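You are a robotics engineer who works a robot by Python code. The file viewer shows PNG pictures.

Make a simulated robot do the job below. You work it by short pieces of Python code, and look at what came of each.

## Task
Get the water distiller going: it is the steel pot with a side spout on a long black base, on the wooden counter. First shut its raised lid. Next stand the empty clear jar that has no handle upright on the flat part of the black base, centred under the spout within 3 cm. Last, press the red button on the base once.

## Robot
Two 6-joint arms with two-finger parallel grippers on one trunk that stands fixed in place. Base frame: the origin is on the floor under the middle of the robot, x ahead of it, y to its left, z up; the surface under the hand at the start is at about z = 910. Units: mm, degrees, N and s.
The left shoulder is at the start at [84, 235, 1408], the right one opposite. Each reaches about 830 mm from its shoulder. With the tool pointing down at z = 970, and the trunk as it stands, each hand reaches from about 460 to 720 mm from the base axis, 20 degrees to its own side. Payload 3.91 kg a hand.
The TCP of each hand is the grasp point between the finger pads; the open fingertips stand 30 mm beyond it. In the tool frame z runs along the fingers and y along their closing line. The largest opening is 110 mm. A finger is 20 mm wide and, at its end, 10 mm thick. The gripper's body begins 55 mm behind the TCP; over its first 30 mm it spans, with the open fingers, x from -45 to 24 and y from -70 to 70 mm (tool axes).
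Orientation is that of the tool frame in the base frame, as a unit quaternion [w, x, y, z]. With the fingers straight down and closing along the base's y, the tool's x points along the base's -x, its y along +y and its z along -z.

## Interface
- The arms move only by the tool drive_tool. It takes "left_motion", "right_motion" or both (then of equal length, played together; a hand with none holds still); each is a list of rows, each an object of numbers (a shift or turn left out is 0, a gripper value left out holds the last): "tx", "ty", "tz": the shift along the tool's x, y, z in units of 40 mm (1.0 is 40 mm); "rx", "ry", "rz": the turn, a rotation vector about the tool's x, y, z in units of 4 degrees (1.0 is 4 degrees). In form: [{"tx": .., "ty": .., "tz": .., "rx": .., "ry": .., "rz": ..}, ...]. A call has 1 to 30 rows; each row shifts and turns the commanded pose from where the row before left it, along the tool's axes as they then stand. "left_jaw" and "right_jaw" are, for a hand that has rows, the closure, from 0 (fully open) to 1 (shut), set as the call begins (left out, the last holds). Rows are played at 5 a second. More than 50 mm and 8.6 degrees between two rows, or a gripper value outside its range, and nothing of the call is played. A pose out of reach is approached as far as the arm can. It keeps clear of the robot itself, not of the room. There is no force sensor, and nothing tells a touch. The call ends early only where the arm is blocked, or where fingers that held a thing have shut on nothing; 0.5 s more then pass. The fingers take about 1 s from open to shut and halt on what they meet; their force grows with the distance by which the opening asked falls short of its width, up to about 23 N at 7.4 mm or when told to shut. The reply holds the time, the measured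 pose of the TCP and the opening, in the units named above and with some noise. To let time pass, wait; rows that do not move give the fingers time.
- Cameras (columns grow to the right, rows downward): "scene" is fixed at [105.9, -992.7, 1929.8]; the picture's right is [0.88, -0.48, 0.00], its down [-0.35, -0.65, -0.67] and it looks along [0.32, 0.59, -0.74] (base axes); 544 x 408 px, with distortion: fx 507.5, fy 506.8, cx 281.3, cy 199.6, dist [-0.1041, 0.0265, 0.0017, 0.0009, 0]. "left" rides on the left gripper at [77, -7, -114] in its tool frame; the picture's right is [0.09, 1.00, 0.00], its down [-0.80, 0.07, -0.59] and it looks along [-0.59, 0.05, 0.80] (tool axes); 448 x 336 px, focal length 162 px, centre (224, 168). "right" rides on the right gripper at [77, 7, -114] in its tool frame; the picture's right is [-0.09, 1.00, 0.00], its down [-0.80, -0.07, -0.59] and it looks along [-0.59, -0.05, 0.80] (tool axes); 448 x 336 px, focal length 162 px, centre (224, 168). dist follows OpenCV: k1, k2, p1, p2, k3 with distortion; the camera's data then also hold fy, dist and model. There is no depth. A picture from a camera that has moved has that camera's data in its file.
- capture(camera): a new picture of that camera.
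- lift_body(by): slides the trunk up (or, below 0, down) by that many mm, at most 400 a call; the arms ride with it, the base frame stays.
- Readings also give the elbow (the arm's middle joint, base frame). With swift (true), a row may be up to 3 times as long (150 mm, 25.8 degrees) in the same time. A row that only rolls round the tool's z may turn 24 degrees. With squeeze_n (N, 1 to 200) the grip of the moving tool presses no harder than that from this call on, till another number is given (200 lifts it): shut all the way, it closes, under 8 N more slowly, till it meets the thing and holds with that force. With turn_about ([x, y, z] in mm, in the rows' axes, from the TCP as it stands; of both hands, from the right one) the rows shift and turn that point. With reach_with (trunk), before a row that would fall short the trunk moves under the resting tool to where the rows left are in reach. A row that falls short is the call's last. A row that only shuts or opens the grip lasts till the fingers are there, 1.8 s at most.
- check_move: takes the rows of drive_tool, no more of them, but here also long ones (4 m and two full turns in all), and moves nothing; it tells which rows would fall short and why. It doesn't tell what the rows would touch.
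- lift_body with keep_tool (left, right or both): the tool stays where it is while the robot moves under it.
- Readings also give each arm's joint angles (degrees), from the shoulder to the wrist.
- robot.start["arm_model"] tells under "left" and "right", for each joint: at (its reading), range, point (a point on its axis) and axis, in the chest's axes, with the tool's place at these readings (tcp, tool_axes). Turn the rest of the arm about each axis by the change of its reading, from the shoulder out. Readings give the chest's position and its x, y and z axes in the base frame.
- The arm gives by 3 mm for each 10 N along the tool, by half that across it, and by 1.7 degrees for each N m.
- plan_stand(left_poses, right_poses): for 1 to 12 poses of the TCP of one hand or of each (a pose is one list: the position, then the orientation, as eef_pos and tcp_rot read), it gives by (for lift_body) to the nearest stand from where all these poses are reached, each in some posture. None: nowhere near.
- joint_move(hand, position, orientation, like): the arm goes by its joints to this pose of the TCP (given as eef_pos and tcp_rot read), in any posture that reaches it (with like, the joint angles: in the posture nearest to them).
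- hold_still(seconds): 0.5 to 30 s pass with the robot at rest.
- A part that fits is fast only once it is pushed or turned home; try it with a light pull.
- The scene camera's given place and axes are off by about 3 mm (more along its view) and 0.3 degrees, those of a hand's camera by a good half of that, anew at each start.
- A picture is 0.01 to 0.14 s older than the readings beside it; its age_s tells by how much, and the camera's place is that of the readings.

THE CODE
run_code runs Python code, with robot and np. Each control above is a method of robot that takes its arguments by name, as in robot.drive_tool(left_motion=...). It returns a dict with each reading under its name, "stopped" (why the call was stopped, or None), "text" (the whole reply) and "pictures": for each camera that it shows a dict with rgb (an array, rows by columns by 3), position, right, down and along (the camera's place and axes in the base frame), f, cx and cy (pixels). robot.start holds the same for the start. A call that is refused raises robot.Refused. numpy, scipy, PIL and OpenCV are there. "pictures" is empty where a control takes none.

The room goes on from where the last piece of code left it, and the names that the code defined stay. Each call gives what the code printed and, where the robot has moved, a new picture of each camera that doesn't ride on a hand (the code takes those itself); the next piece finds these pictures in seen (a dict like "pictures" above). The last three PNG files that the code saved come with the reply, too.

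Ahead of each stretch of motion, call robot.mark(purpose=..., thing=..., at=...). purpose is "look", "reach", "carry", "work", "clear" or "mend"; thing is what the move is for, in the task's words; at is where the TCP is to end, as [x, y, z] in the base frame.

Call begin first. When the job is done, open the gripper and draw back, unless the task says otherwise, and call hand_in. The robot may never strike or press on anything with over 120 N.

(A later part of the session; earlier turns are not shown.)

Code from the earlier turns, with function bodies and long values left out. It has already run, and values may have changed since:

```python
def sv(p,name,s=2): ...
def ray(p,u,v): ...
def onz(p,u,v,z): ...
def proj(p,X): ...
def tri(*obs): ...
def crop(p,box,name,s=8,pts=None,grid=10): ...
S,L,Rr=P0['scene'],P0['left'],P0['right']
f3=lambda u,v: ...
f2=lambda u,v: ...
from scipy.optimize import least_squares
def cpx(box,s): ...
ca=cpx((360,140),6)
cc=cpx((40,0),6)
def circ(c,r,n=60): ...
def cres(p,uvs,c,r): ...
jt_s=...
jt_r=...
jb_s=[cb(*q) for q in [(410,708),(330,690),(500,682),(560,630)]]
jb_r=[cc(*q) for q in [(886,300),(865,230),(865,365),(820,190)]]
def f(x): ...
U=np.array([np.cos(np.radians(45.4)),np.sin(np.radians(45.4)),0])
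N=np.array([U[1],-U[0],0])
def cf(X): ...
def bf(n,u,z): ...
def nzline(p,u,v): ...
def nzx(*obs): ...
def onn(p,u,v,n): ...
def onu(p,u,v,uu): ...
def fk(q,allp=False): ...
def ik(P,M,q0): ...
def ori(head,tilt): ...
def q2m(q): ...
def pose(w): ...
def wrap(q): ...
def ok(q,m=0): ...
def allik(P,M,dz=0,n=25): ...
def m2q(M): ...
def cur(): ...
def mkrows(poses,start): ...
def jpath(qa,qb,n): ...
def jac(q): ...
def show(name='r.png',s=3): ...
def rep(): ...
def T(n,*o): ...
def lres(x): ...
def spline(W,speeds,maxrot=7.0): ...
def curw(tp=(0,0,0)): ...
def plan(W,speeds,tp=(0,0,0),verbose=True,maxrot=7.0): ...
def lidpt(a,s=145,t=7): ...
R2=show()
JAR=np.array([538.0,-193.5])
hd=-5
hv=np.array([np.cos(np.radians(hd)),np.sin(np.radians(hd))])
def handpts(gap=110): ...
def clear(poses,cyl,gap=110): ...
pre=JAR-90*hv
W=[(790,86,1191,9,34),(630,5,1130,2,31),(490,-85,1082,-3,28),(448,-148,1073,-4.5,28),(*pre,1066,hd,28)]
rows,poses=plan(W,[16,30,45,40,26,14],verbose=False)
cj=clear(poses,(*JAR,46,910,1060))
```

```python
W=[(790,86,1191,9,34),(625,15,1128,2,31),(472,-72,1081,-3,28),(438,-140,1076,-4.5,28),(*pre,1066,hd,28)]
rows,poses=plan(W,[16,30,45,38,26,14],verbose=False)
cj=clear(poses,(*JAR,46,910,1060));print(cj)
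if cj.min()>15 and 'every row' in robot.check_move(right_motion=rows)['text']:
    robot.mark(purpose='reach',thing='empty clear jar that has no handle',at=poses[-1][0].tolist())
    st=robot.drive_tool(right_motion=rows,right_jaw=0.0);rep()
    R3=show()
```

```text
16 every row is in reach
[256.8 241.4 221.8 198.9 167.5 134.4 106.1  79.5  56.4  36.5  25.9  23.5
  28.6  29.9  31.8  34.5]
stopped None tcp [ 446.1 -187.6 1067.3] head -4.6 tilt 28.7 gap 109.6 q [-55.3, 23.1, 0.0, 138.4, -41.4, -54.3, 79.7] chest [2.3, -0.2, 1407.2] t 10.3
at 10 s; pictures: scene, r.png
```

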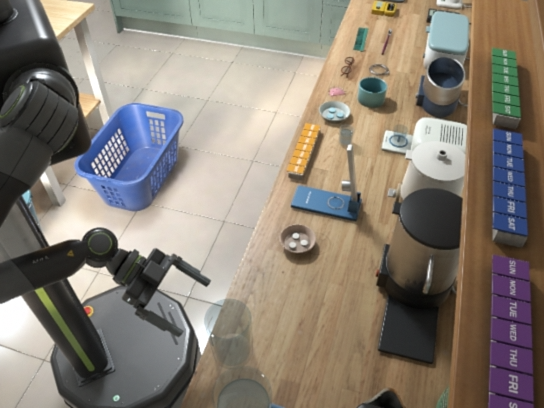

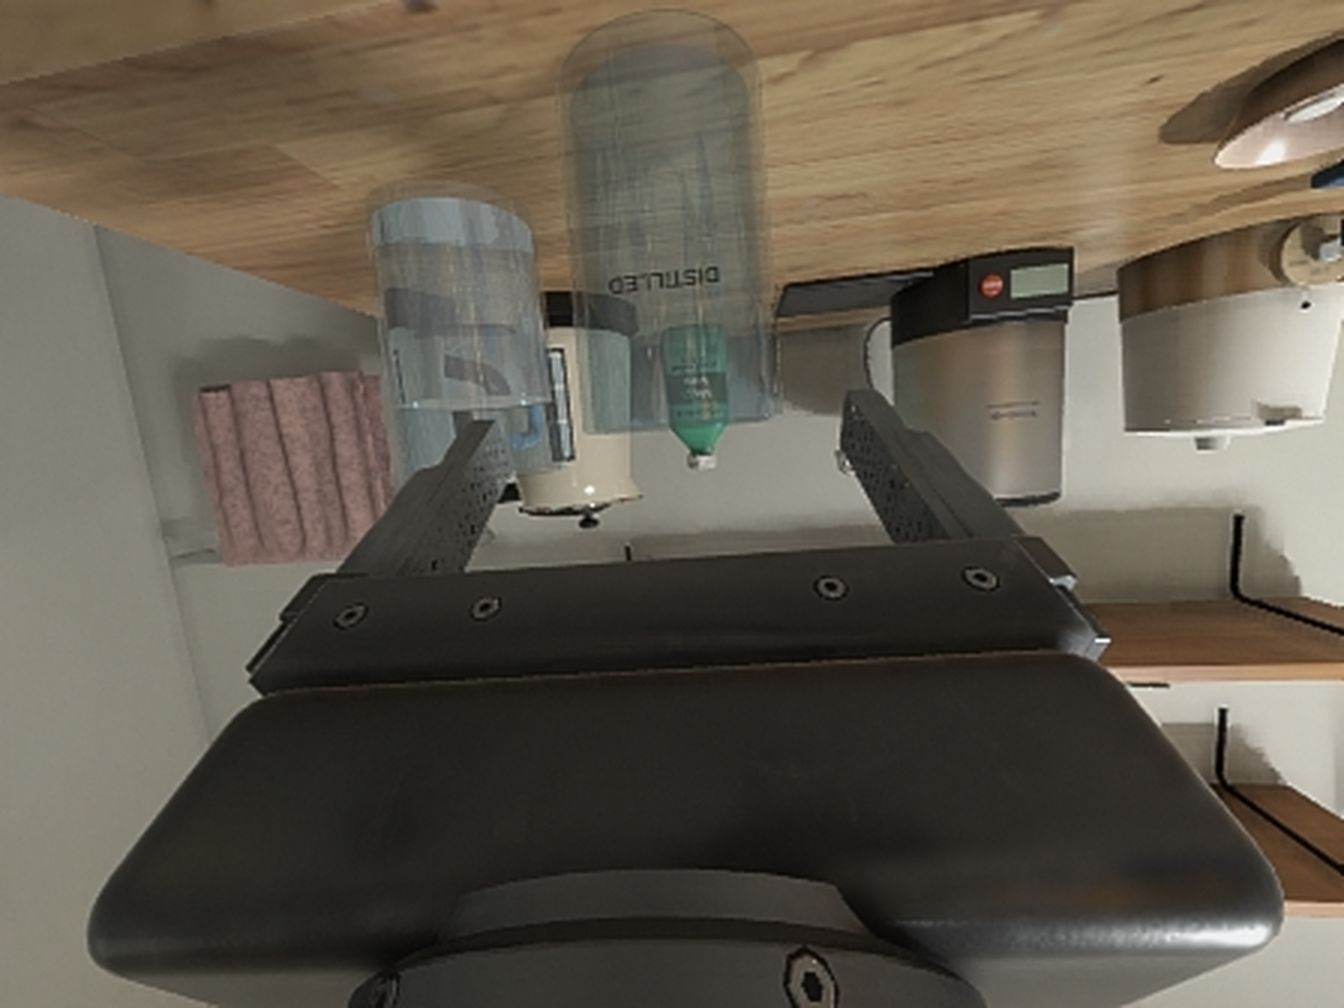

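```python
crop(R3,(170,0,290,160),'a.png',8,pts=np.r_[circ(bf(*JAR,1059.4),45.5,30),circ(bf(*JAR,910),40,30)])
crop(R3,(250,70,370,180),'b.png',10)
print(cf(R3['position']))
```

```text
[ 311.2 -169.2 1057.4]
at 10 s; pictures: a.png, b.png
```

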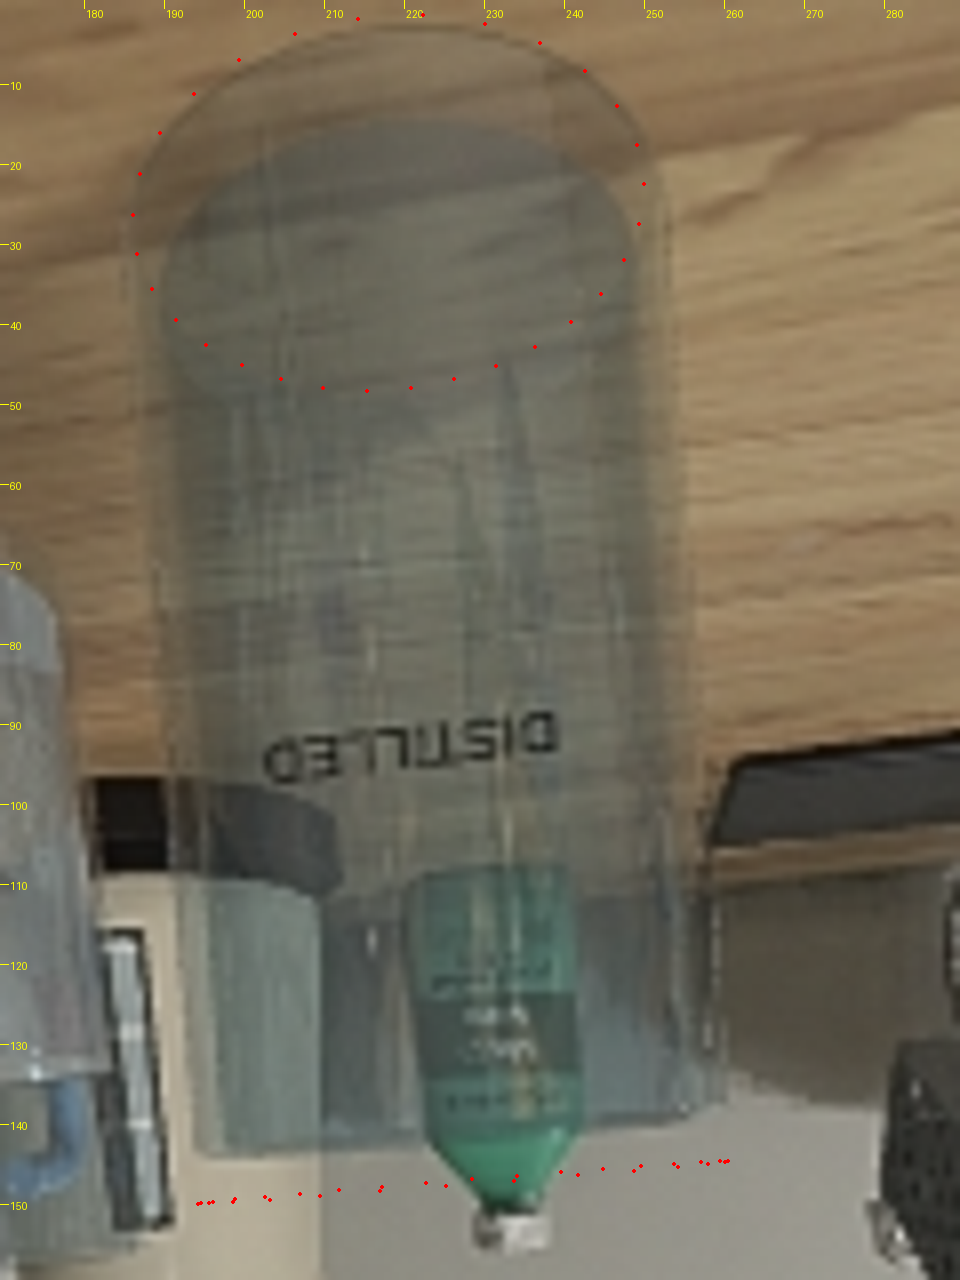

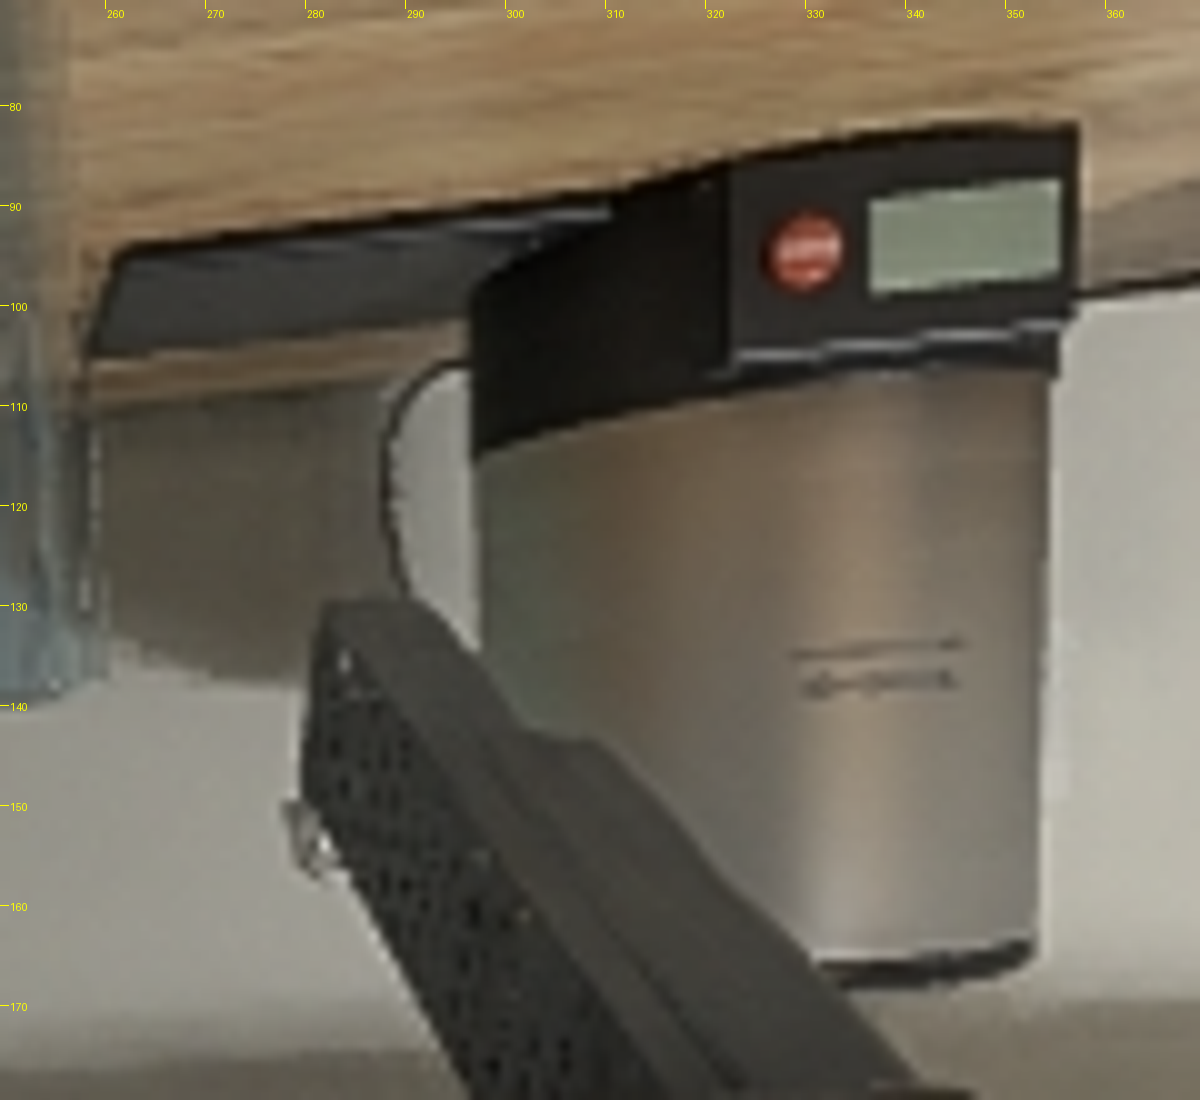

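```python
c3=cpx((170,0),8);c4=cpx((250,70),10)
def pres(p,uvs,c,r):
    Q=proj(p,circ(c,r,1500));return [np.linalg.norm(Q-np.array(uv),axis=1).min() for uv in uvs]
jt3=[c3(*q) for q in [(196,1150),(300,1154),(410,1146),(620,1130),(727,1102)]]
r=least_squares(lambda x:pres(S,jt_s,x[:3],x[3])+pres(Rr,jt_r,x[:3],x[3])+pres(R3,jt3,x[:3],x[3]),[248,-514,1050,45.5],diff_step=1e-3);print('top',cf(r.x[:3]),r.x[3],np.round(r.fun,1))
jb3=[c3(*q) for q in [(430,27),(300,50),(200,115),(135,200),(550,55),(625,115),(658,180)]]
r=least_squares(lambda x:cres(S,jb_s,x[:3],x[3])+cres(Rr,jb_r,x[:3],x[3])+cres(R3,jb3,x[:3],x[3]),[248,-514,910,41]);print('bot',cf(r.x[:3]),r.x[3],np.round(r.fun,1))
T('plate front corner',(S,*ca(110,1252)),(Rr,*cc(694,812)),(R3,*c4(115,264)))
T('plate back corner',(S,*ca(436,1332)),(R2,*f3(208,2)),(R3,*c4(85,360)))
T('button',(S,*ca(100,800)),(L,10.2,143.3),(Rr,194.7,156.2),(R3,*c4(808,252)))
print(cf(onn(R3,*c4(808,214),804)),cf(onn(R3,*c4(808,291),804)))
for h in [0,15,30,40,45,50]:
  for back in [6,12]:
    v=np.array([np.cos(np.radians(h)),np.sin(np.radians(h))])
    ps=[pose((*(np.array([895,-52])-back*v),1035,h,28))]
    print(h,back,[clear(ps,(894,94,79,910,1153),g) for g in (88,100,110)],'spout',clear(ps,(896,-49,7,1083,1118)),'kettle',clear(ps,(851,-365,90,910,1150)),ik(*ps[0],[10,50,0,60,50,-20,0])[0])
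```

```text
top [ 538.5 -192.9 1052.6] 46.25497375449782 [0.2 1.1 1.4 0.6 0.5 0.1 0.1 0.6 1.  2.3 0.9 0.9 0.  0.1 0.5 1.5 1.7 0.3
 1.2 1.2 1.4 0.6 0.6 0.4 2. ]
bot [ 536.6 -192.9  913. ] 40.06338989679377 [-1.1  0.3 -1.   1.8 -2.2 -0.5 -1.2  1.2  0.5 -0.1 -1.   0.6  0.6  0.6
  1.4]
plate front corner [ 837.2 -109.5  919.4] [4.4, 2.4, 3.4]
plate back corner [ 953.6 -108.3  920. ] [3.0, 0.9, 3.3]
button [802.2  64.7 947.2] [2.8, 1.9, 2.9, 3.6]
[804.   67.3 933.6] [804.   67.5 953.4]
0 6 [array([1.8]), array([1.]), array([-4.])] spout [27.6] kettle [151.] [ 18.1  40.9   0.   60.3  -8.4 -36.4  56.8]
0 12 [array([4.4]), array([1.1]), array([-3.8])] spout [33.5] kettle [151.] [ 17.   40.9   0.   62.2  -8.6 -37.4  57.3]
15 6 [array([9.1]), array([3.1]), array([-1.8])] spout [28.3] kettle [131.2] [ 15.   45.1   0.   59.   17.2 -23.2  30.6]
15 12 [array([10.]), array([4.2]), array([-0.7])] spout [34.3] kettle [130.4] [ 13.7  45.3   0.   61.   16.1 -23.8  32.4]
30 6 [array([7.7]), array([2.8]), array([-1.3])] spout [28.9] kettle [114.5] [ 15.4  48.4   0.   52.   74.3 -19.4 -29.7]
30 12 [array([11.1]), array([6.4]), array([2.5])] spout [34.9] kettle [111.6] [ 13.9  48.7   0.   54.   72.7 -19.2 -27.2]
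40 6 [array([10.6]), array([6.8]), array([3.9])] spout [29.2] kettle [109.5] [ 18.4  49.8   0.   43.3 103.7 -28.3 -64. ]
40 12 [array([15.2]), array([11.6]), array([8.8])] spout [35.2] kettle [105.2] [ 16.8  50.2   0.   45.3 103.5 -27.8 -62.7]
45 6 [array([13.1]), array([10.]), array([7.6])] spout [29.3] kettle [109.] [ 21.2  50.3   0.   37.  111.2 -35.  -75.4]
45 12 [array([18.2]), array([15.2]), array([13.])] spout [35.3] kettle [104.2] [ 19.5  50.7   0.   39.1 111.4 -34.4 -74.3]
50 6 [array([16.1]), array([13.7]), array([12.])] spout [29.4] kettle [99.1] [ 25.5  50.5   0.   28.3 115.6 -42.9 -85.4]
50 12 [array([21.6]), array([19.3]), array([17.7])] spout [35.4] kettle [95.5] [ 23.6  50.9   0.   30.7 116.  -42.3 -84.2]
at 10 s; pictures: none, as the robot has not moved
```

```python
JAR=np.array([538.0,-193.0]);g=JAR-9*hv
rows,poses=plan([(*(JAR-50*hv),1042,hd,28),(*g,1020,hd,28)],[16,24,10])
print(clear(poses,(*JAR,46,910,1052)))
robot.mark(purpose='reach',thing='empty clear jar that has no handle',at=poses[-1][0].tolist())
st=robot.drive_tool(right_motion=rows);rep()
R4=robot.capture(camera='right')['pictures']['right']
if np.linalg.norm(cur()[0]-poses[-1][0])<4:
    st=robot.drive_tool(right_motion=[{}],right_jaw=1.0);rep()
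R5=show();G=cur()
```

```text
[ 459.3 -187.7 1059.1   -4.8   28.4] q [-53.   24.6   0.  135.8 -41.  -54.7  80.7] True elb [ 104.9 -386.2 1213.9]
[ 474.7 -188.2 1049.8   -4.9   28.1] q [-50.6  26.6   0.  133.  -40.3 -55.2  82.3] True elb [ 123.2 -387.9 1207.4]
[ 492.5 -188.8 1039.6   -5.    28. ] q [-48.   28.9   0.  129.9 -39.2 -55.4  84. ] True elb [ 144.  -389.5 1201.6]
[ 508. -190. 1031.   -5.   28.] q [-45.9  30.8   0.  127.1 -38.1 -55.3  85.3] True elb [ 161.3 -390.4 1197.9]
[ 519.9 -191.2 1024.7   -5.    28. ] q [-44.4  32.3   0.  124.9 -37.3 -55.   86.3] True elb [ 173.9 -390.7 1195.6]
[ 529.  -192.2 1020.    -5.    28. ] q [-43.2  33.3   0.  123.2 -36.6 -54.7  87. ] True elb [ 183.1 -390.6 1194.1]
6 every row is in reach
[25.9 17.3 10.7  8.6  8.9  9.1]
stopped None tcp [ 531.2 -192.9 1020.5] head -5.2 tilt 27.8 gap 109.6 q [-43.4, 33.6, 0.0, 123.5, -36.5, -55.2, 87.2] chest [2.1, -1.0, 1406.7] t 12.0
stopped None tcp [ 528.9 -193.3 1019.8] head -5.3 tilt 28.1 gap 90.7 q [-43.4, 33.4, 0.0, 123.6, -36.6, -55.2, 87.0] chest [1.7, -0.7, 1406.7] t 13.1
at 13 s; pictures: scene, r.png
```

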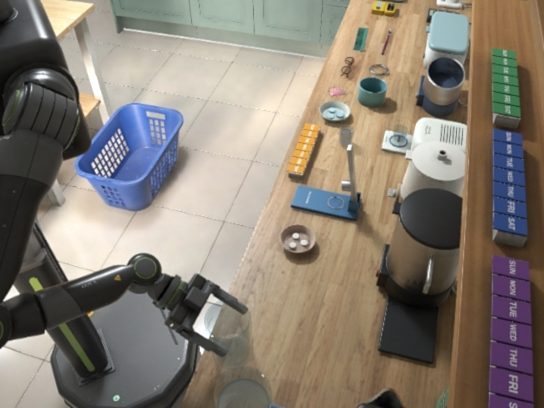

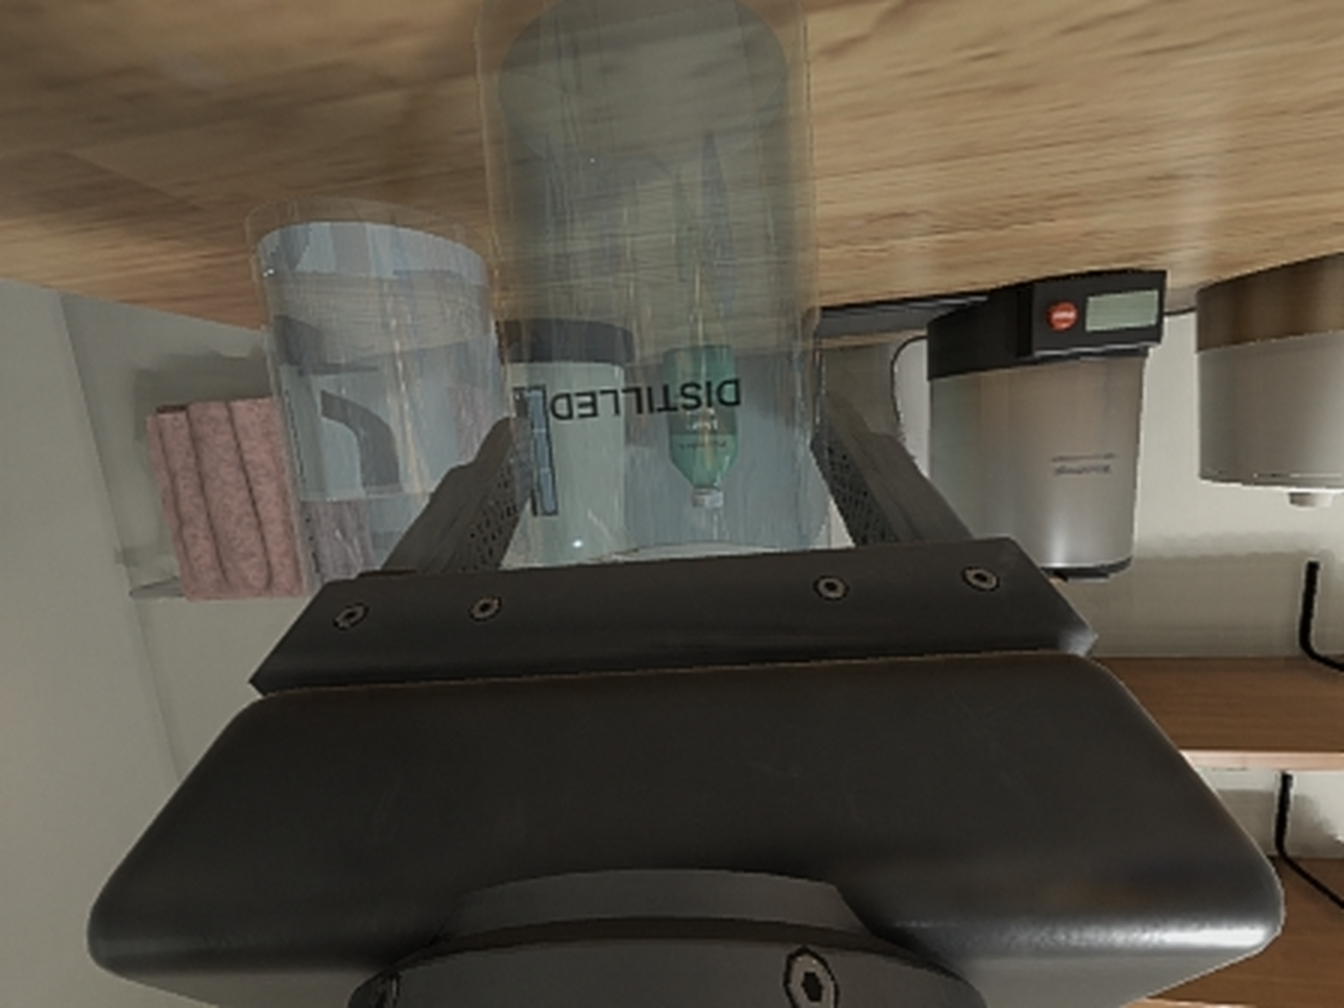

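```python
JT=G[1].T@(bf(*JAR,1020)-G[0]);print(JT);JT[1]=0
W=[(543,-191,1038,-5,28),(580,-177,1048,-1,28),(690,-133,1048,11,28),(785,-96,1043,21,28)]
rows,poses=plan(W,[10,18,28,34,16],JT)
robot.mark(purpose='carry',thing='empty clear jar that has no handle',at=poses[-1][0].tolist())
st=robot.drive_tool(right_motion=rows);rep();print(curw(JT))
R6=show()
```

```text
[-4.5  1.2  7.9]
[ 539.8 -192.8 1031.1   -5.2   28. ] q [-43.5  35.1   0.  125.1 -35.1 -56.8  87. ] True elb [ 190.7 -396.2 1200.4]
[ 550.  -188.  1042.3   -4.3   28. ] q [-42.6  38.2   0.  126.3 -32.5 -58.6  86.8] True elb [ 208.7 -401.8 1206.7]
[ 570.  -180.7 1047.3   -2.1   28. ] q [-40.7  42.2   0.  125.1 -29.3 -58.   87. ] True elb [ 234.6 -405.5 1212.9]
[ 594.5 -171.3 1048.     0.6   28. ] q [-37.9  45.5   0.  122.5 -26.1 -55.7  86.5] True elb [ 260.3 -404.5 1215.9]
[ 620.4 -161.  1048.     3.4   28. ] q [-34.8  48.2   0.  119.2 -22.9 -52.6  85.3] True elb [ 284.2 -400.8 1217.5]
[ 647.6 -150.  1048.     6.4   28. ] q [-31.4  50.5   0.  115.4 -19.4 -48.8  83.3] True elb [ 306.5 -394.8 1218. ]
[ 676.1 -138.5 1048.     9.5   28. ] q [-27.6  52.2   0.  110.9 -15.5 -44.3  80.2] True elb [ 327.6 -386.4 1217.1]
[ 705.1 -127.1 1047.8   12.6   28. ] q [-23.5  53.2   0.  105.8 -11.  -39.3  75.7] True elb [ 347.  -375.7 1214.3]
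[ 730.3 -117.2 1046.8   15.3   28. ] q [-19.6  53.6   0.  100.9  -6.3 -34.8  70.2] True elb [ 362.5 -364.1 1210.1]
[ 751.7 -108.9 1045.5   17.5   28. ] q [-16.1  53.5   0.   96.3  -1.4 -30.9  64.1] True elb [ 375.2 -352.7 1205.6]
[ 769.7 -101.9 1044.2   19.4   28. ] q [-12.9  53.2   0.   92.1   3.7 -27.7  57.7] True elb [ 386.  -341.7 1201.6]
[ 785.  -96. 1043.   21.   28.] q [-10.2  52.9   0.   88.3   9.  -25.2  51. ] True elb [ 395.2 -331.6 1198.3]
12 every row is in reach
stopped None tcp [ 778.2  -99.1 1041.9] head 20.9 tilt 28.0 gap 90.7 q [-10.7, 53.3, 0.0, 89.0, 8.4, -25.4, 52.0] chest [1.6, -1.2, 1408.3] t 16.6
[ 786.7  -95.9 1042.1   20.9   28. ]
at 17 s; pictures: scene, r.png
```

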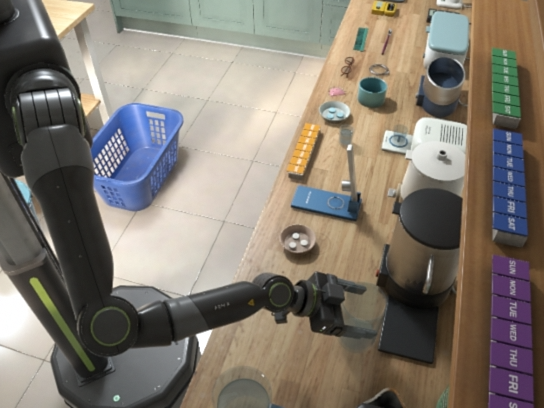

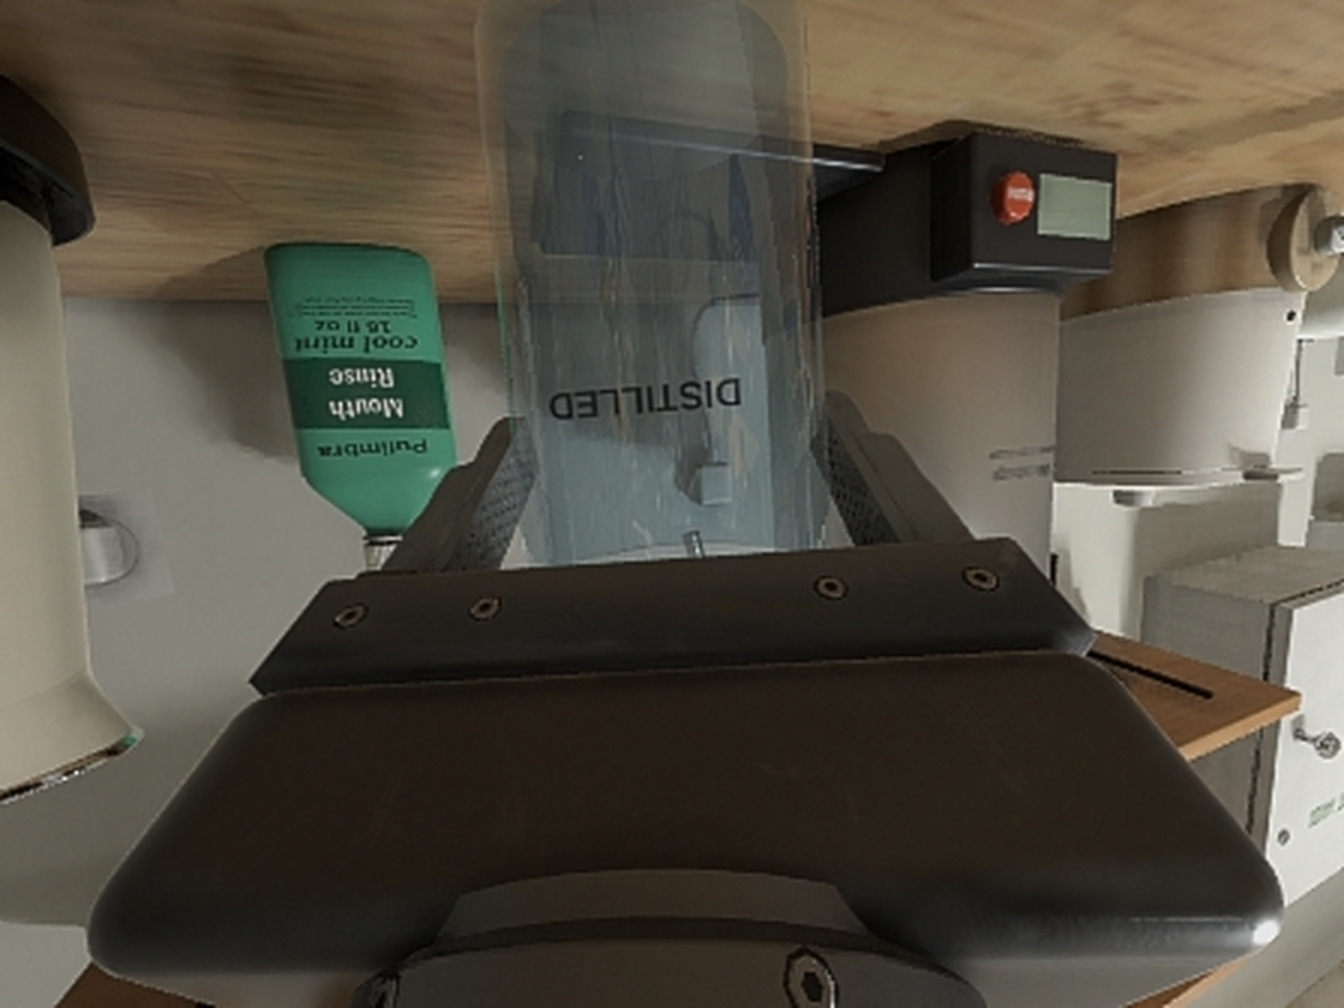

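```python
crop(R6,(160,20,390,110),'a.png',6)
crop(R6,(160,150,290,200),'b.png',10)
T('spout tip',(S,*ca(391,915)),(R2,*f3(289,282)),(R6,*f3(692,534)))
print('tip low',cf(onn(R6,*f3(692,530),895)))
print('far rim',cf(onn(R6,*f3(670,542),786.7+43)))
print('plate top front', cf(onn(R6,*f3(870,166),837)),cf(onn(R6,*f3(640,142),837)),'bottom',cf(onn(R6,*f3(870,152),837)),cf(onn(R6,*f3(567,111),837)))
print('plate back',cf(onn(R6,*f3(543,253),953)))
T('plate back corner',(S,*ca(436,1332)),(R2,*f3(208,2)),(R6,*f3(543,253)))
T('button',(S,*ca(100,800)),(Rr,194.7,156.2),(R5,*f3(1063,316)),(R6,*f3(1019,196)))
```

```text
spout tip [ 896.5  -50.1 1084.8] [0.8, 0.4, 0.7]
tip low [ 895.   -51.2 1082.1]
far rim [ 829.7  -84.8 1071.6]
plate top front [837.   22.5 919.6] [837.  -82.  920.6] bottom [837.   22.6 914. ] [ 837.  -108.1  913.2]
plate back [ 953.  -109.5  919.8]
plate back corner [ 953.2 -107.7  921. ] [2.0, 0.5, 2.2]
button [803.2  66.2 945. ] [3.2, 3.8, 1.7, 1.1]
at 17 s; pictures: a.png, b.png
```

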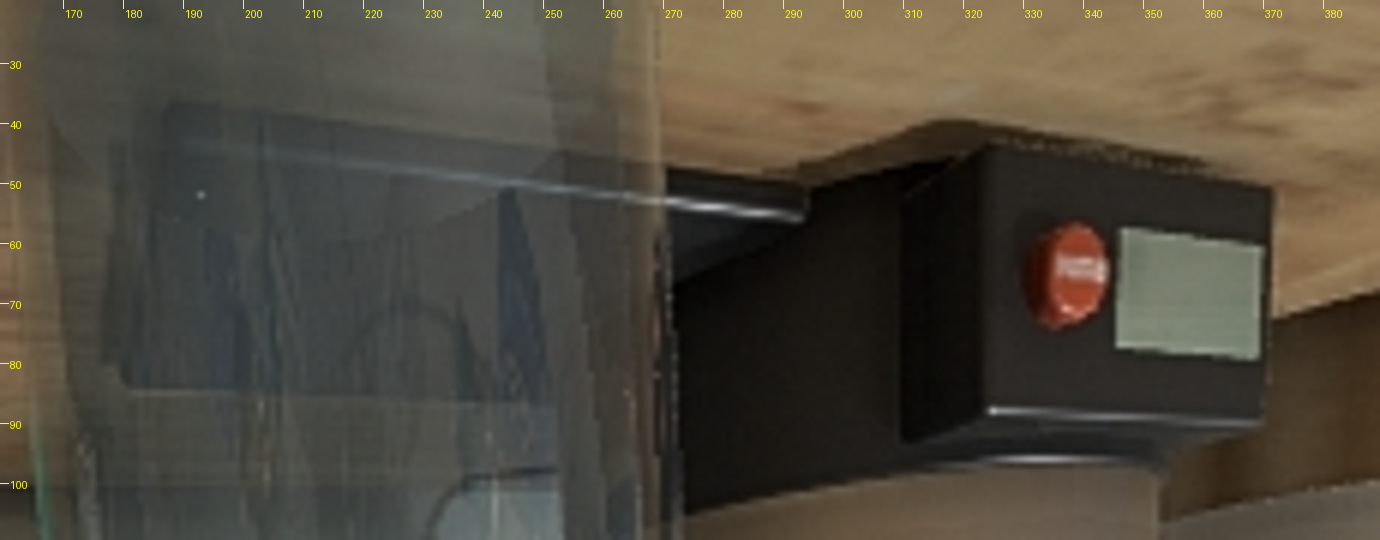

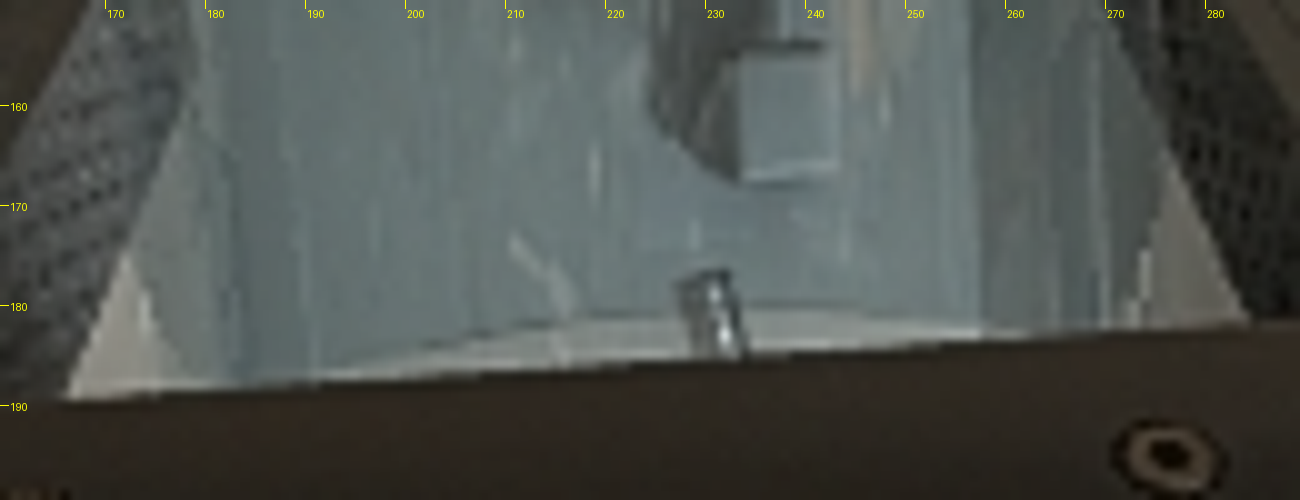

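```python
W=[(850,-72,1041,24,28),(889,-56.5,1040,26,28),(895,-54,1036,26,28),(895,-54,1029.5,26,28)]
rows,poses=plan(W,[14,22,10,5,3],JT)
print(clear(poses,(894,94,79,910,1153),91))
robot.mark(purpose='carry',thing='empty clear jar that has no handle',at=poses[-1][0].tolist())
st=robot.drive_tool(right_motion=rows);rep();print(curw(JT))
R7=show();S7=robot.capture(camera='scene')['pictures']['scene']
crop(S7,(340,240,470,380),'a.png',8,pts=np.r_[circ(bf(896,-50,1062),46,24),circ(bf(896,-50,921),40,24)])
```

```text
[ 799.7  -91.1 1041.9   21.6   28. ] q [ -7.3  52.3   0.   84.8  13.4 -23.9  45.4] True elb [ 403.9 -320.4 1194.3]
[ 814.3  -85.7 1041.7   22.2   28. ] q [ -4.5  51.8   0.   81.2  18.4 -22.7  39. ] True elb [ 413.1 -308.9 1191.4]
[ 830.5  -79.5 1041.4   23.    28. ] q [ -1.2  51.2   0.   77.   24.6 -21.5  31.1] True elb [ 423.5 -295.2 1188.7]
[ 848.6  -72.6 1041.    23.9   28. ] q [  2.7  50.5   0.   71.9  32.4 -20.4  21.3] True elb [ 435.5 -278.8 1186.9]
[ 865.7  -65.8 1040.8   25.    28. ] q [  6.5  49.8   0.   66.6  41.3 -19.5  10. ] True elb [ 447.6 -262.2 1186.6]
[ 879.   -60.6 1040.5   25.7   28. ] q [  9.7  49.3   0.   62.1  48.8 -19.    0.7] True elb [ 457.3 -248.4 1187.4]
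[ 889.   -56.5 1040.    26.    28. ] q [ 12.2  48.7   0.   58.6  53.5 -18.9  -5.6] True elb [ 464.7 -236.9 1188.2]
[ 894.8  -54.1 1036.8   26.    28. ] q [ 13.8  48.1   0.   55.9  56.4 -18.5  -9.7] True elb [ 468.8 -228.4 1188. ]
[ 895.   -54.  1032.7   26.    28. ] q [ 14.1  47.7   0.   55.   57.7 -18.  -11.5] True elb [ 468.9 -225.9 1186.7]
[ 895.   -54.  1029.5   26.    28. ] q [ 14.3  47.4   0.   54.3  58.6 -17.7 -12.8] True elb [ 468.8 -224.2 1185.7]
10 every row is in reach
[77.7 65.3 52.  38.  26.1 17.9 12.4  9.6  9.5  9.5]
stopped None tcp [ 885.3  -57.8 1031.4] head 26.0 tilt 28.0 gap 90.7 q [13.0, 48.0, 0.0, 56.7, 55.1, -18.0, -8.2] chest [3.6, -1.8, 1408.7] t 18.9
[ 893.5  -53.8 1031.6   26.    28. ]
at 19 s; pictures: scene, r.png, a.png
```

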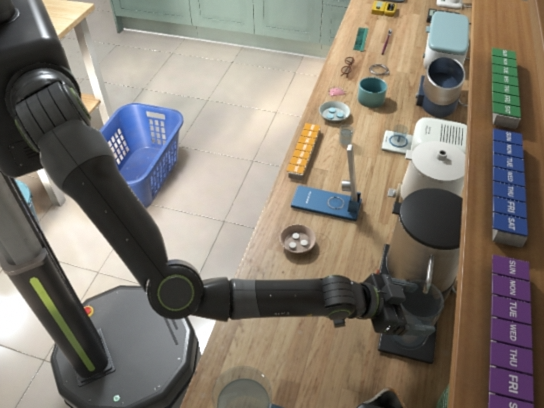

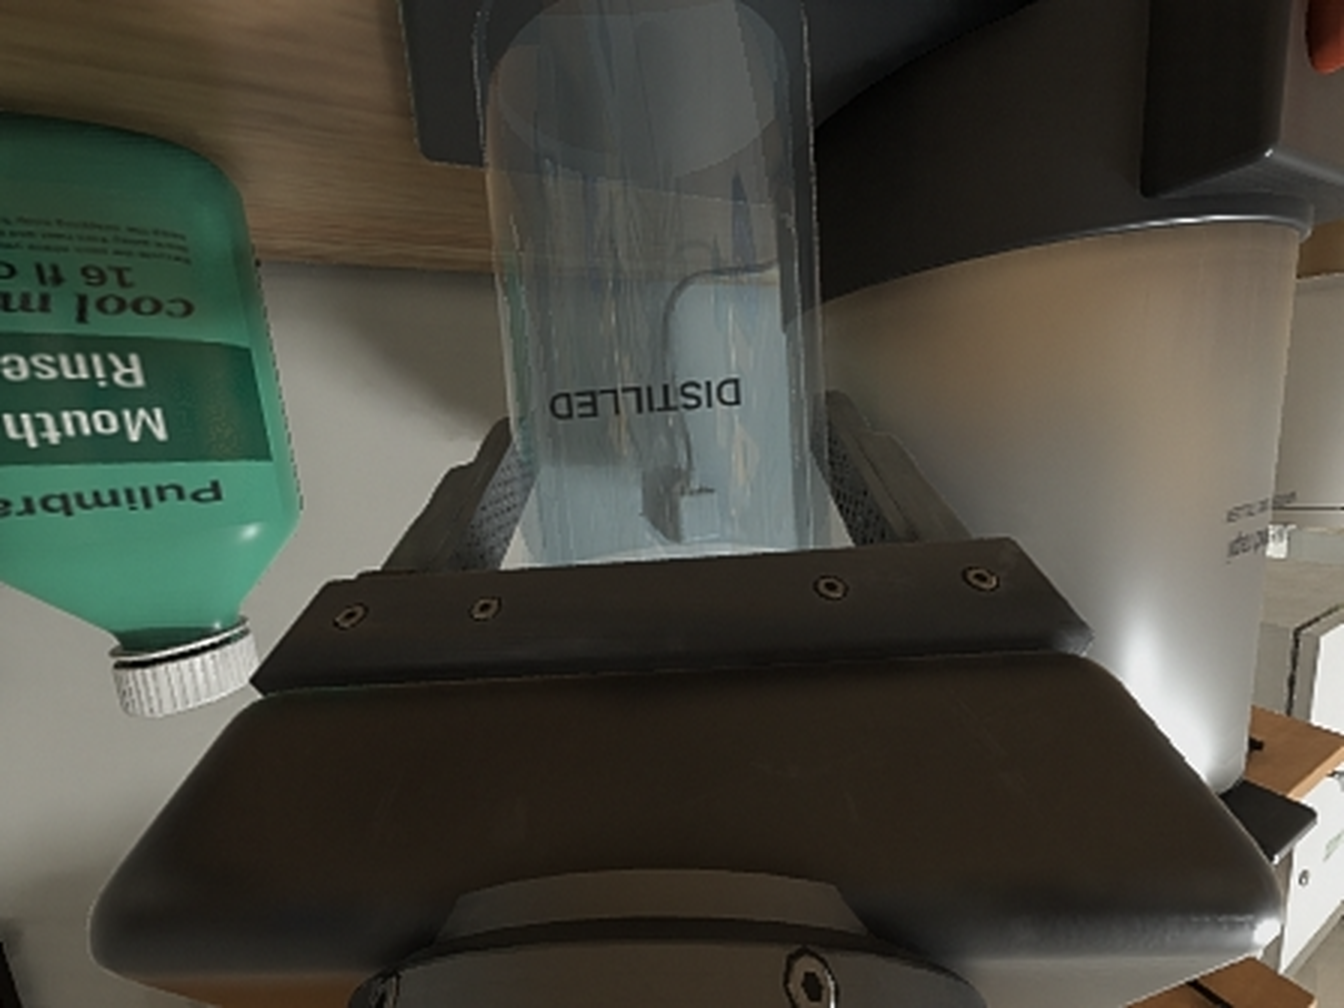

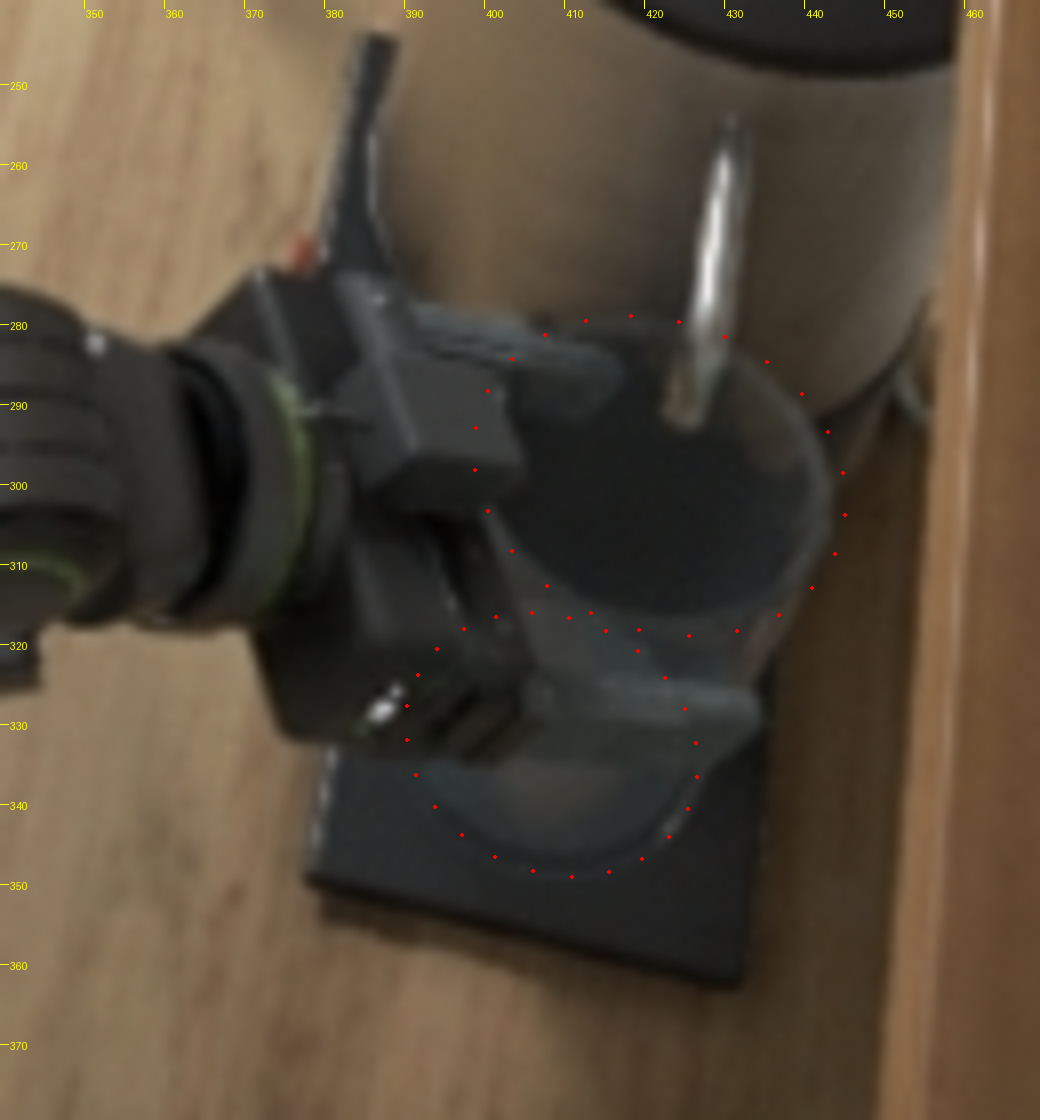

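```python
w=curw();v=np.array([np.cos(np.radians(26)),np.sin(np.radians(26))])
W=[(*(w[:2]-40*v),w[2]+1,26,28),(*(w[:2]-92*v),w[2],26,28)]
rows,poses=plan(W,[10,20,24])
robot.mark(purpose='clear',thing='empty clear jar that has no handle',at=poses[-1][0].tolist())
st=robot.drive_tool(right_motion=[{}],right_jaw=0.07);rep()
if st['right_finger_gap']>98:
    st=robot.drive_tool(right_motion=rows);rep()
R8=show()
```

```text
[ 876.7  -62.  1031.8   26.    28. ] q [ 11.6  48.2   0.   58.4  53.8 -18.   -6.2] True elb [ 461.3 -237.3 1184.9]
[ 866.1  -67.2 1032.2   26.    28. ] q [  8.9  48.8   0.   61.9  50.1 -18.   -1. ] True elb [ 453.4 -250.  1184.4]
[ 852.9  -73.6 1032.4   26.    28. ] q [  5.7  49.6   0.   65.9  45.8 -18.    5.2] True elb [ 444.  -264.9 1184.9]
[ 837.3  -81.2 1032.3   26.    28. ] q [  2.   50.5   0.   70.3  40.9 -17.8  12.1] True elb [ 433.1 -281.6 1186.7]
[ 820.5  -89.4 1032.1   26.    28. ] q [ -1.8  51.5   0.   74.5  35.6 -17.6  19.3] True elb [ 421.8 -298.4 1189.9]
[ 802.7  -98.1 1031.4   26.    28. ] q [ -5.8  52.4   0.   78.6  29.7 -17.2  27.1] True elb [ 410.  -315.1 1194.5]
6 every row is in reach
stopped None tcp [ 885.9  -58.7 1029.8] head 25.9 tilt 28.1 gap 102.3 q [13.0, 48.0, 0.0, 56.6, 55.5, -18.0, -8.6] chest [3.4, -1.7, 1408.7] t 19.9
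stopped None tcp [ 801.9  -98.7 1031.4] head 25.9 tilt 28.0 gap 102.3 q [-6.3, 52.6, 0.0, 79.6, 27.8, -17.6, 29.4] chest [1.5, -0.8, 1407.1] t 21.6
at 22 s; pictures: scene, r.png
```

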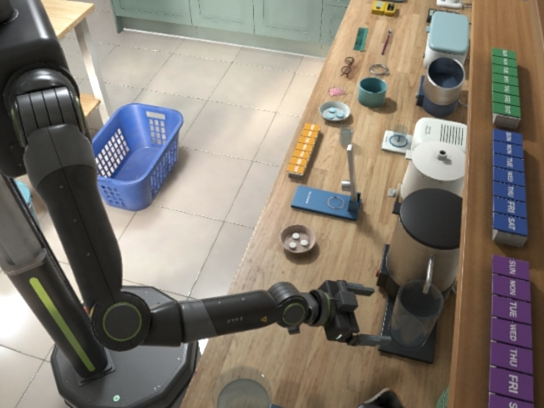

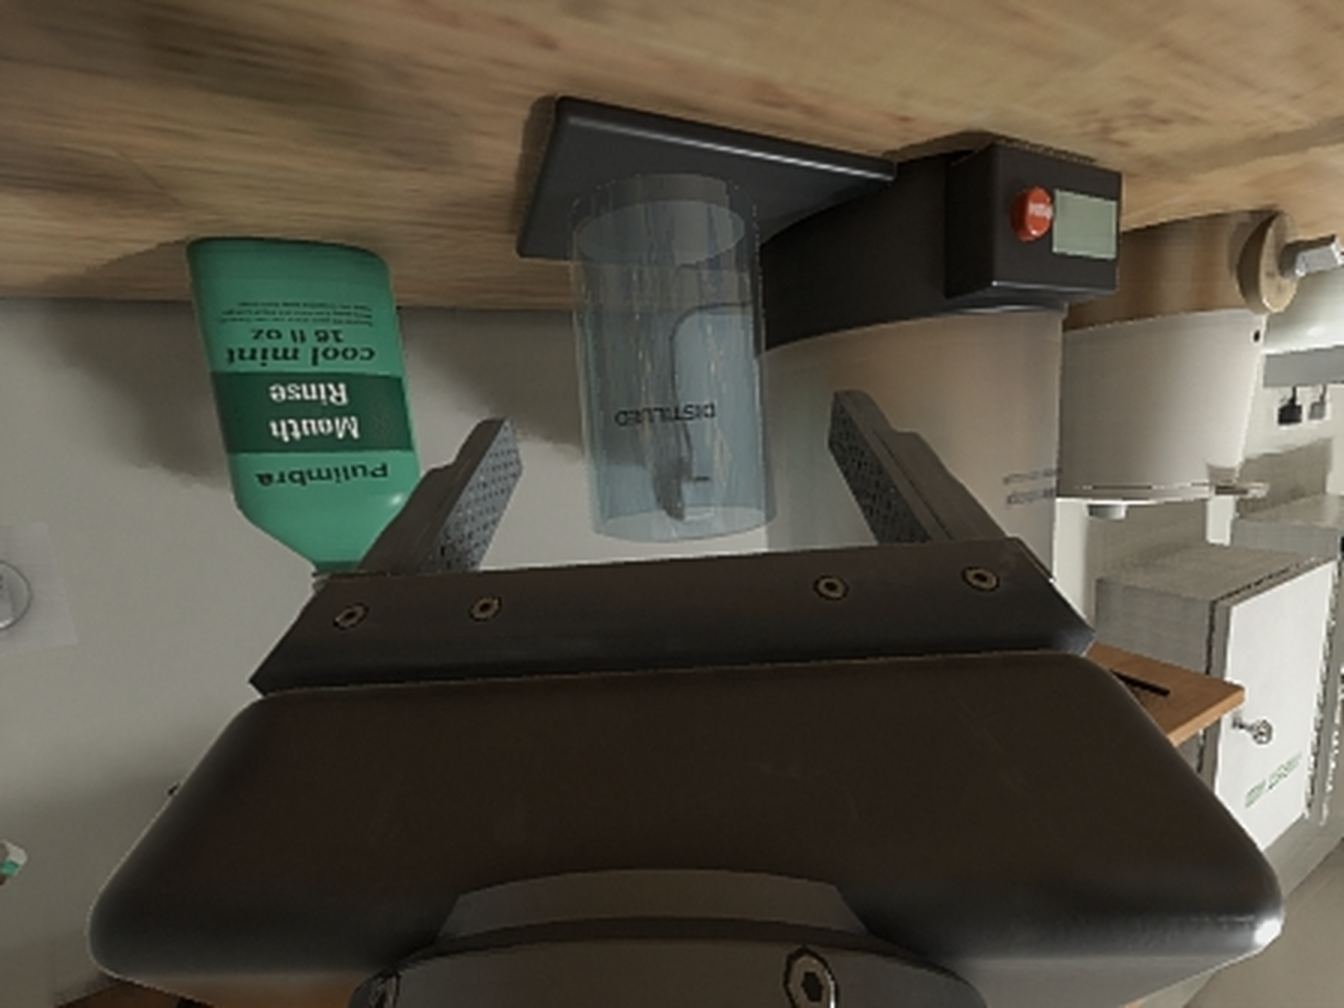

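```python
jb8=[f3(*q) for q in [(572,215),(600,187),(665,173),(725,182),(755,208)]]
r=least_squares(lambda x:cres(R8,jb8,[x[0],x[1],922],40.5),bf(895,-52,0)[:2]);print('jar bottom',cf([*r.x,922]),r.fun)
B=T('button',(S,*ca(100,797)),(R3,*c4(812,252)),(R5,*f3(1063,316)),(R6,*f3(1019,196)),(R8,*f3(1039,212)))
print(cf(onn(R8,*f3(1039,212),803)),cf(onn(R6,*f3(1019,196),803)))
T('panel corner',(R6,*f3(973,265)),(R7,*f3(1270,152)),(R8,*f3(995,283)),(R3,*c4(735,357)),(S,*ca(118,797)))
BT=(-10,-6,30)
W=[(785,-70,1012,22,30),(762,10,975,16,35),(770,60,948,12.5,38),(785,66,945,12,38)]
rows,poses=plan(W,[18,30,32,18,8],BT)
for gp in (102,0): print(gp,'pot',clear(poses,(894,94,92,910,1153),gp),'jar',clear(poses,(894,-53,46,910,1064),gp),'bowl',clear(poses,(598,122,45,910,938),gp))
print([round((P+handpts(0)@M.T)[:,2].min()) for P,M in poses])
```

```text
jar bottom [891.2 -55.  922. ] [-0.2  0.9  0.  -1.2  1.1]
button [803.4  68.3 943.8] [3.5, 0.2, 1.5, 0.6, 1.3]
[803.   65.4 943.9] [803.   67.  943.8]
panel corner [810.2  52.7 968.4] [1.0, 1.3, 0.9, 1.2, 4.0]
[ 815.5  -86.4 1022.6   24.8   28.5] q [ -8.   51.6   0.   83.1  19.7 -20.2  37.3] True elb [ 399.3 -320.9 1190.9]
[ 796.3  -78.7 1017.3   23.3   29.3] q [ -9.5  49.7   0.   87.5  12.  -24.4  44.2] True elb [ 387.8 -322.1 1183. ]
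[ 779.6  -61.7 1007.5   21.1   30.6] q [ -8.9  45.9   0.   90.8   6.7 -30.4  46.8] True elb [ 377.6 -310.  1165.4]
[770.  -38.1 996.7  19.2  32.1] q [ -6.4  41.2   0.   91.8   3.6 -35.9  45.9] True elb [ 371.7 -286.7 1144.7]
[764.  -12.7 985.6  17.5  33.6] q [ -3.3  36.4   0.   91.3   0.6 -40.4  44.5] True elb [ 368.  -258.5 1126. ]
[762.   13.2 973.4  15.8  35.2] q [  0.3  31.8   0.   89.2  -2.5 -43.8  43.6] True elb [ 366.9 -226.4 1110.8]
[763.7  35.7 961.3  14.2  36.7] q [  3.9  28.1   0.   85.8  -5.2 -45.8  43.2] True elb [ 369.  -196.7 1101.8]
[767.3  53.7 951.4  13.   37.8] q [  7.   25.6   0.   82.1  -7.4 -46.6  43.5] True elb [ 372.7 -172.4 1097.6]
[776.2  63.6 946.2  12.2  38. ] q [  9.5  24.6   0.   78.5  -8.8 -45.9  44.1] True elb [ 379.4 -157.  1098.1]
[785.  66. 945.  12.  38.] q [ 11.   24.8   0.   76.1  -8.7 -45.   44.1] True elb [ 386.1 -151.1 1100.7]
10 every row is in reach
102 pot [68.2 74.7 74.9 69.5 64.1 57.7 52.3 48.3 39.3 30.9] jar [49.3 58.3 64.5 66.2 68.1 71.8 76.  80.  77.3 71.3] bowl [184.8 167.2 141.6 114.3  89.   67.3  52.6  43.2  32.3  30.1]
0 pot [94.5 97.2 93.1 82.3 70.9 59.2 48.9 40.6 29.5 20.4] jar [ 39.3  54.5  67.6  77.2  87.8  99.  108.6 113.6 108.2 100.8] bowl [184.8 167.2 141.6 114.3  89.   67.3  52.6  43.2  32.3  30.1]
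[992, 990, 984, 978, 969, 957, 945, 936, 930, 929]
at 22 s; pictures: scene
```

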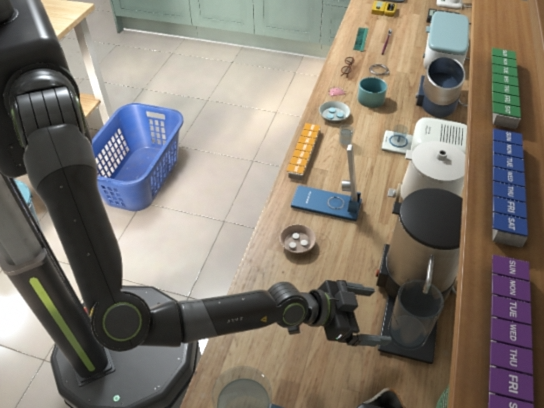

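```python
W=[(785,-70,1012,22,30),(764,10,975,16,35),(772,61,948,12.5,38),(788,67,945,12,38)]
rows,poses=plan(W,[18,30,32,18,8],BT,verbose=False)
robot.mark(purpose='reach',thing='red button on the base',at=poses[-1][0].tolist())
st=robot.drive_tool(right_motion=rows,right_jaw=1.0);rep();print(curw(BT))
R9=show();S9=robot.capture(camera='scene')['pictures']['scene']
crop(S9,(330,230,410,300),'a.png',10,pts=np.array([bf(*curw(BT)[:3]),bf(803.4,67,944)]))
crop(R9,(180,110,310,190),'b.png',8,pts=np.array([bf(*curw(BT)[:3])]+[bf(803.4,67+10*np.cos(a),944+10*np.sin(a)) for a in np.arange(0,6.28,.4)]+[bf(810.2,52.7,968.4)]))
```

```text
10 every row is in reach
stopped None tcp [758.1  66.8 954.6] head 11.8 tilt 38.0 gap 0.0 q [11.1, 24.9, 0.0, 76.2, -8.7, -45.2, 43.8] chest [4.2, -1.4, 1407.0] t 23.9
[788.6  67.1 944.   11.8  38. ]
at 24 s; pictures: scene, r.png, a.png, b.png
```

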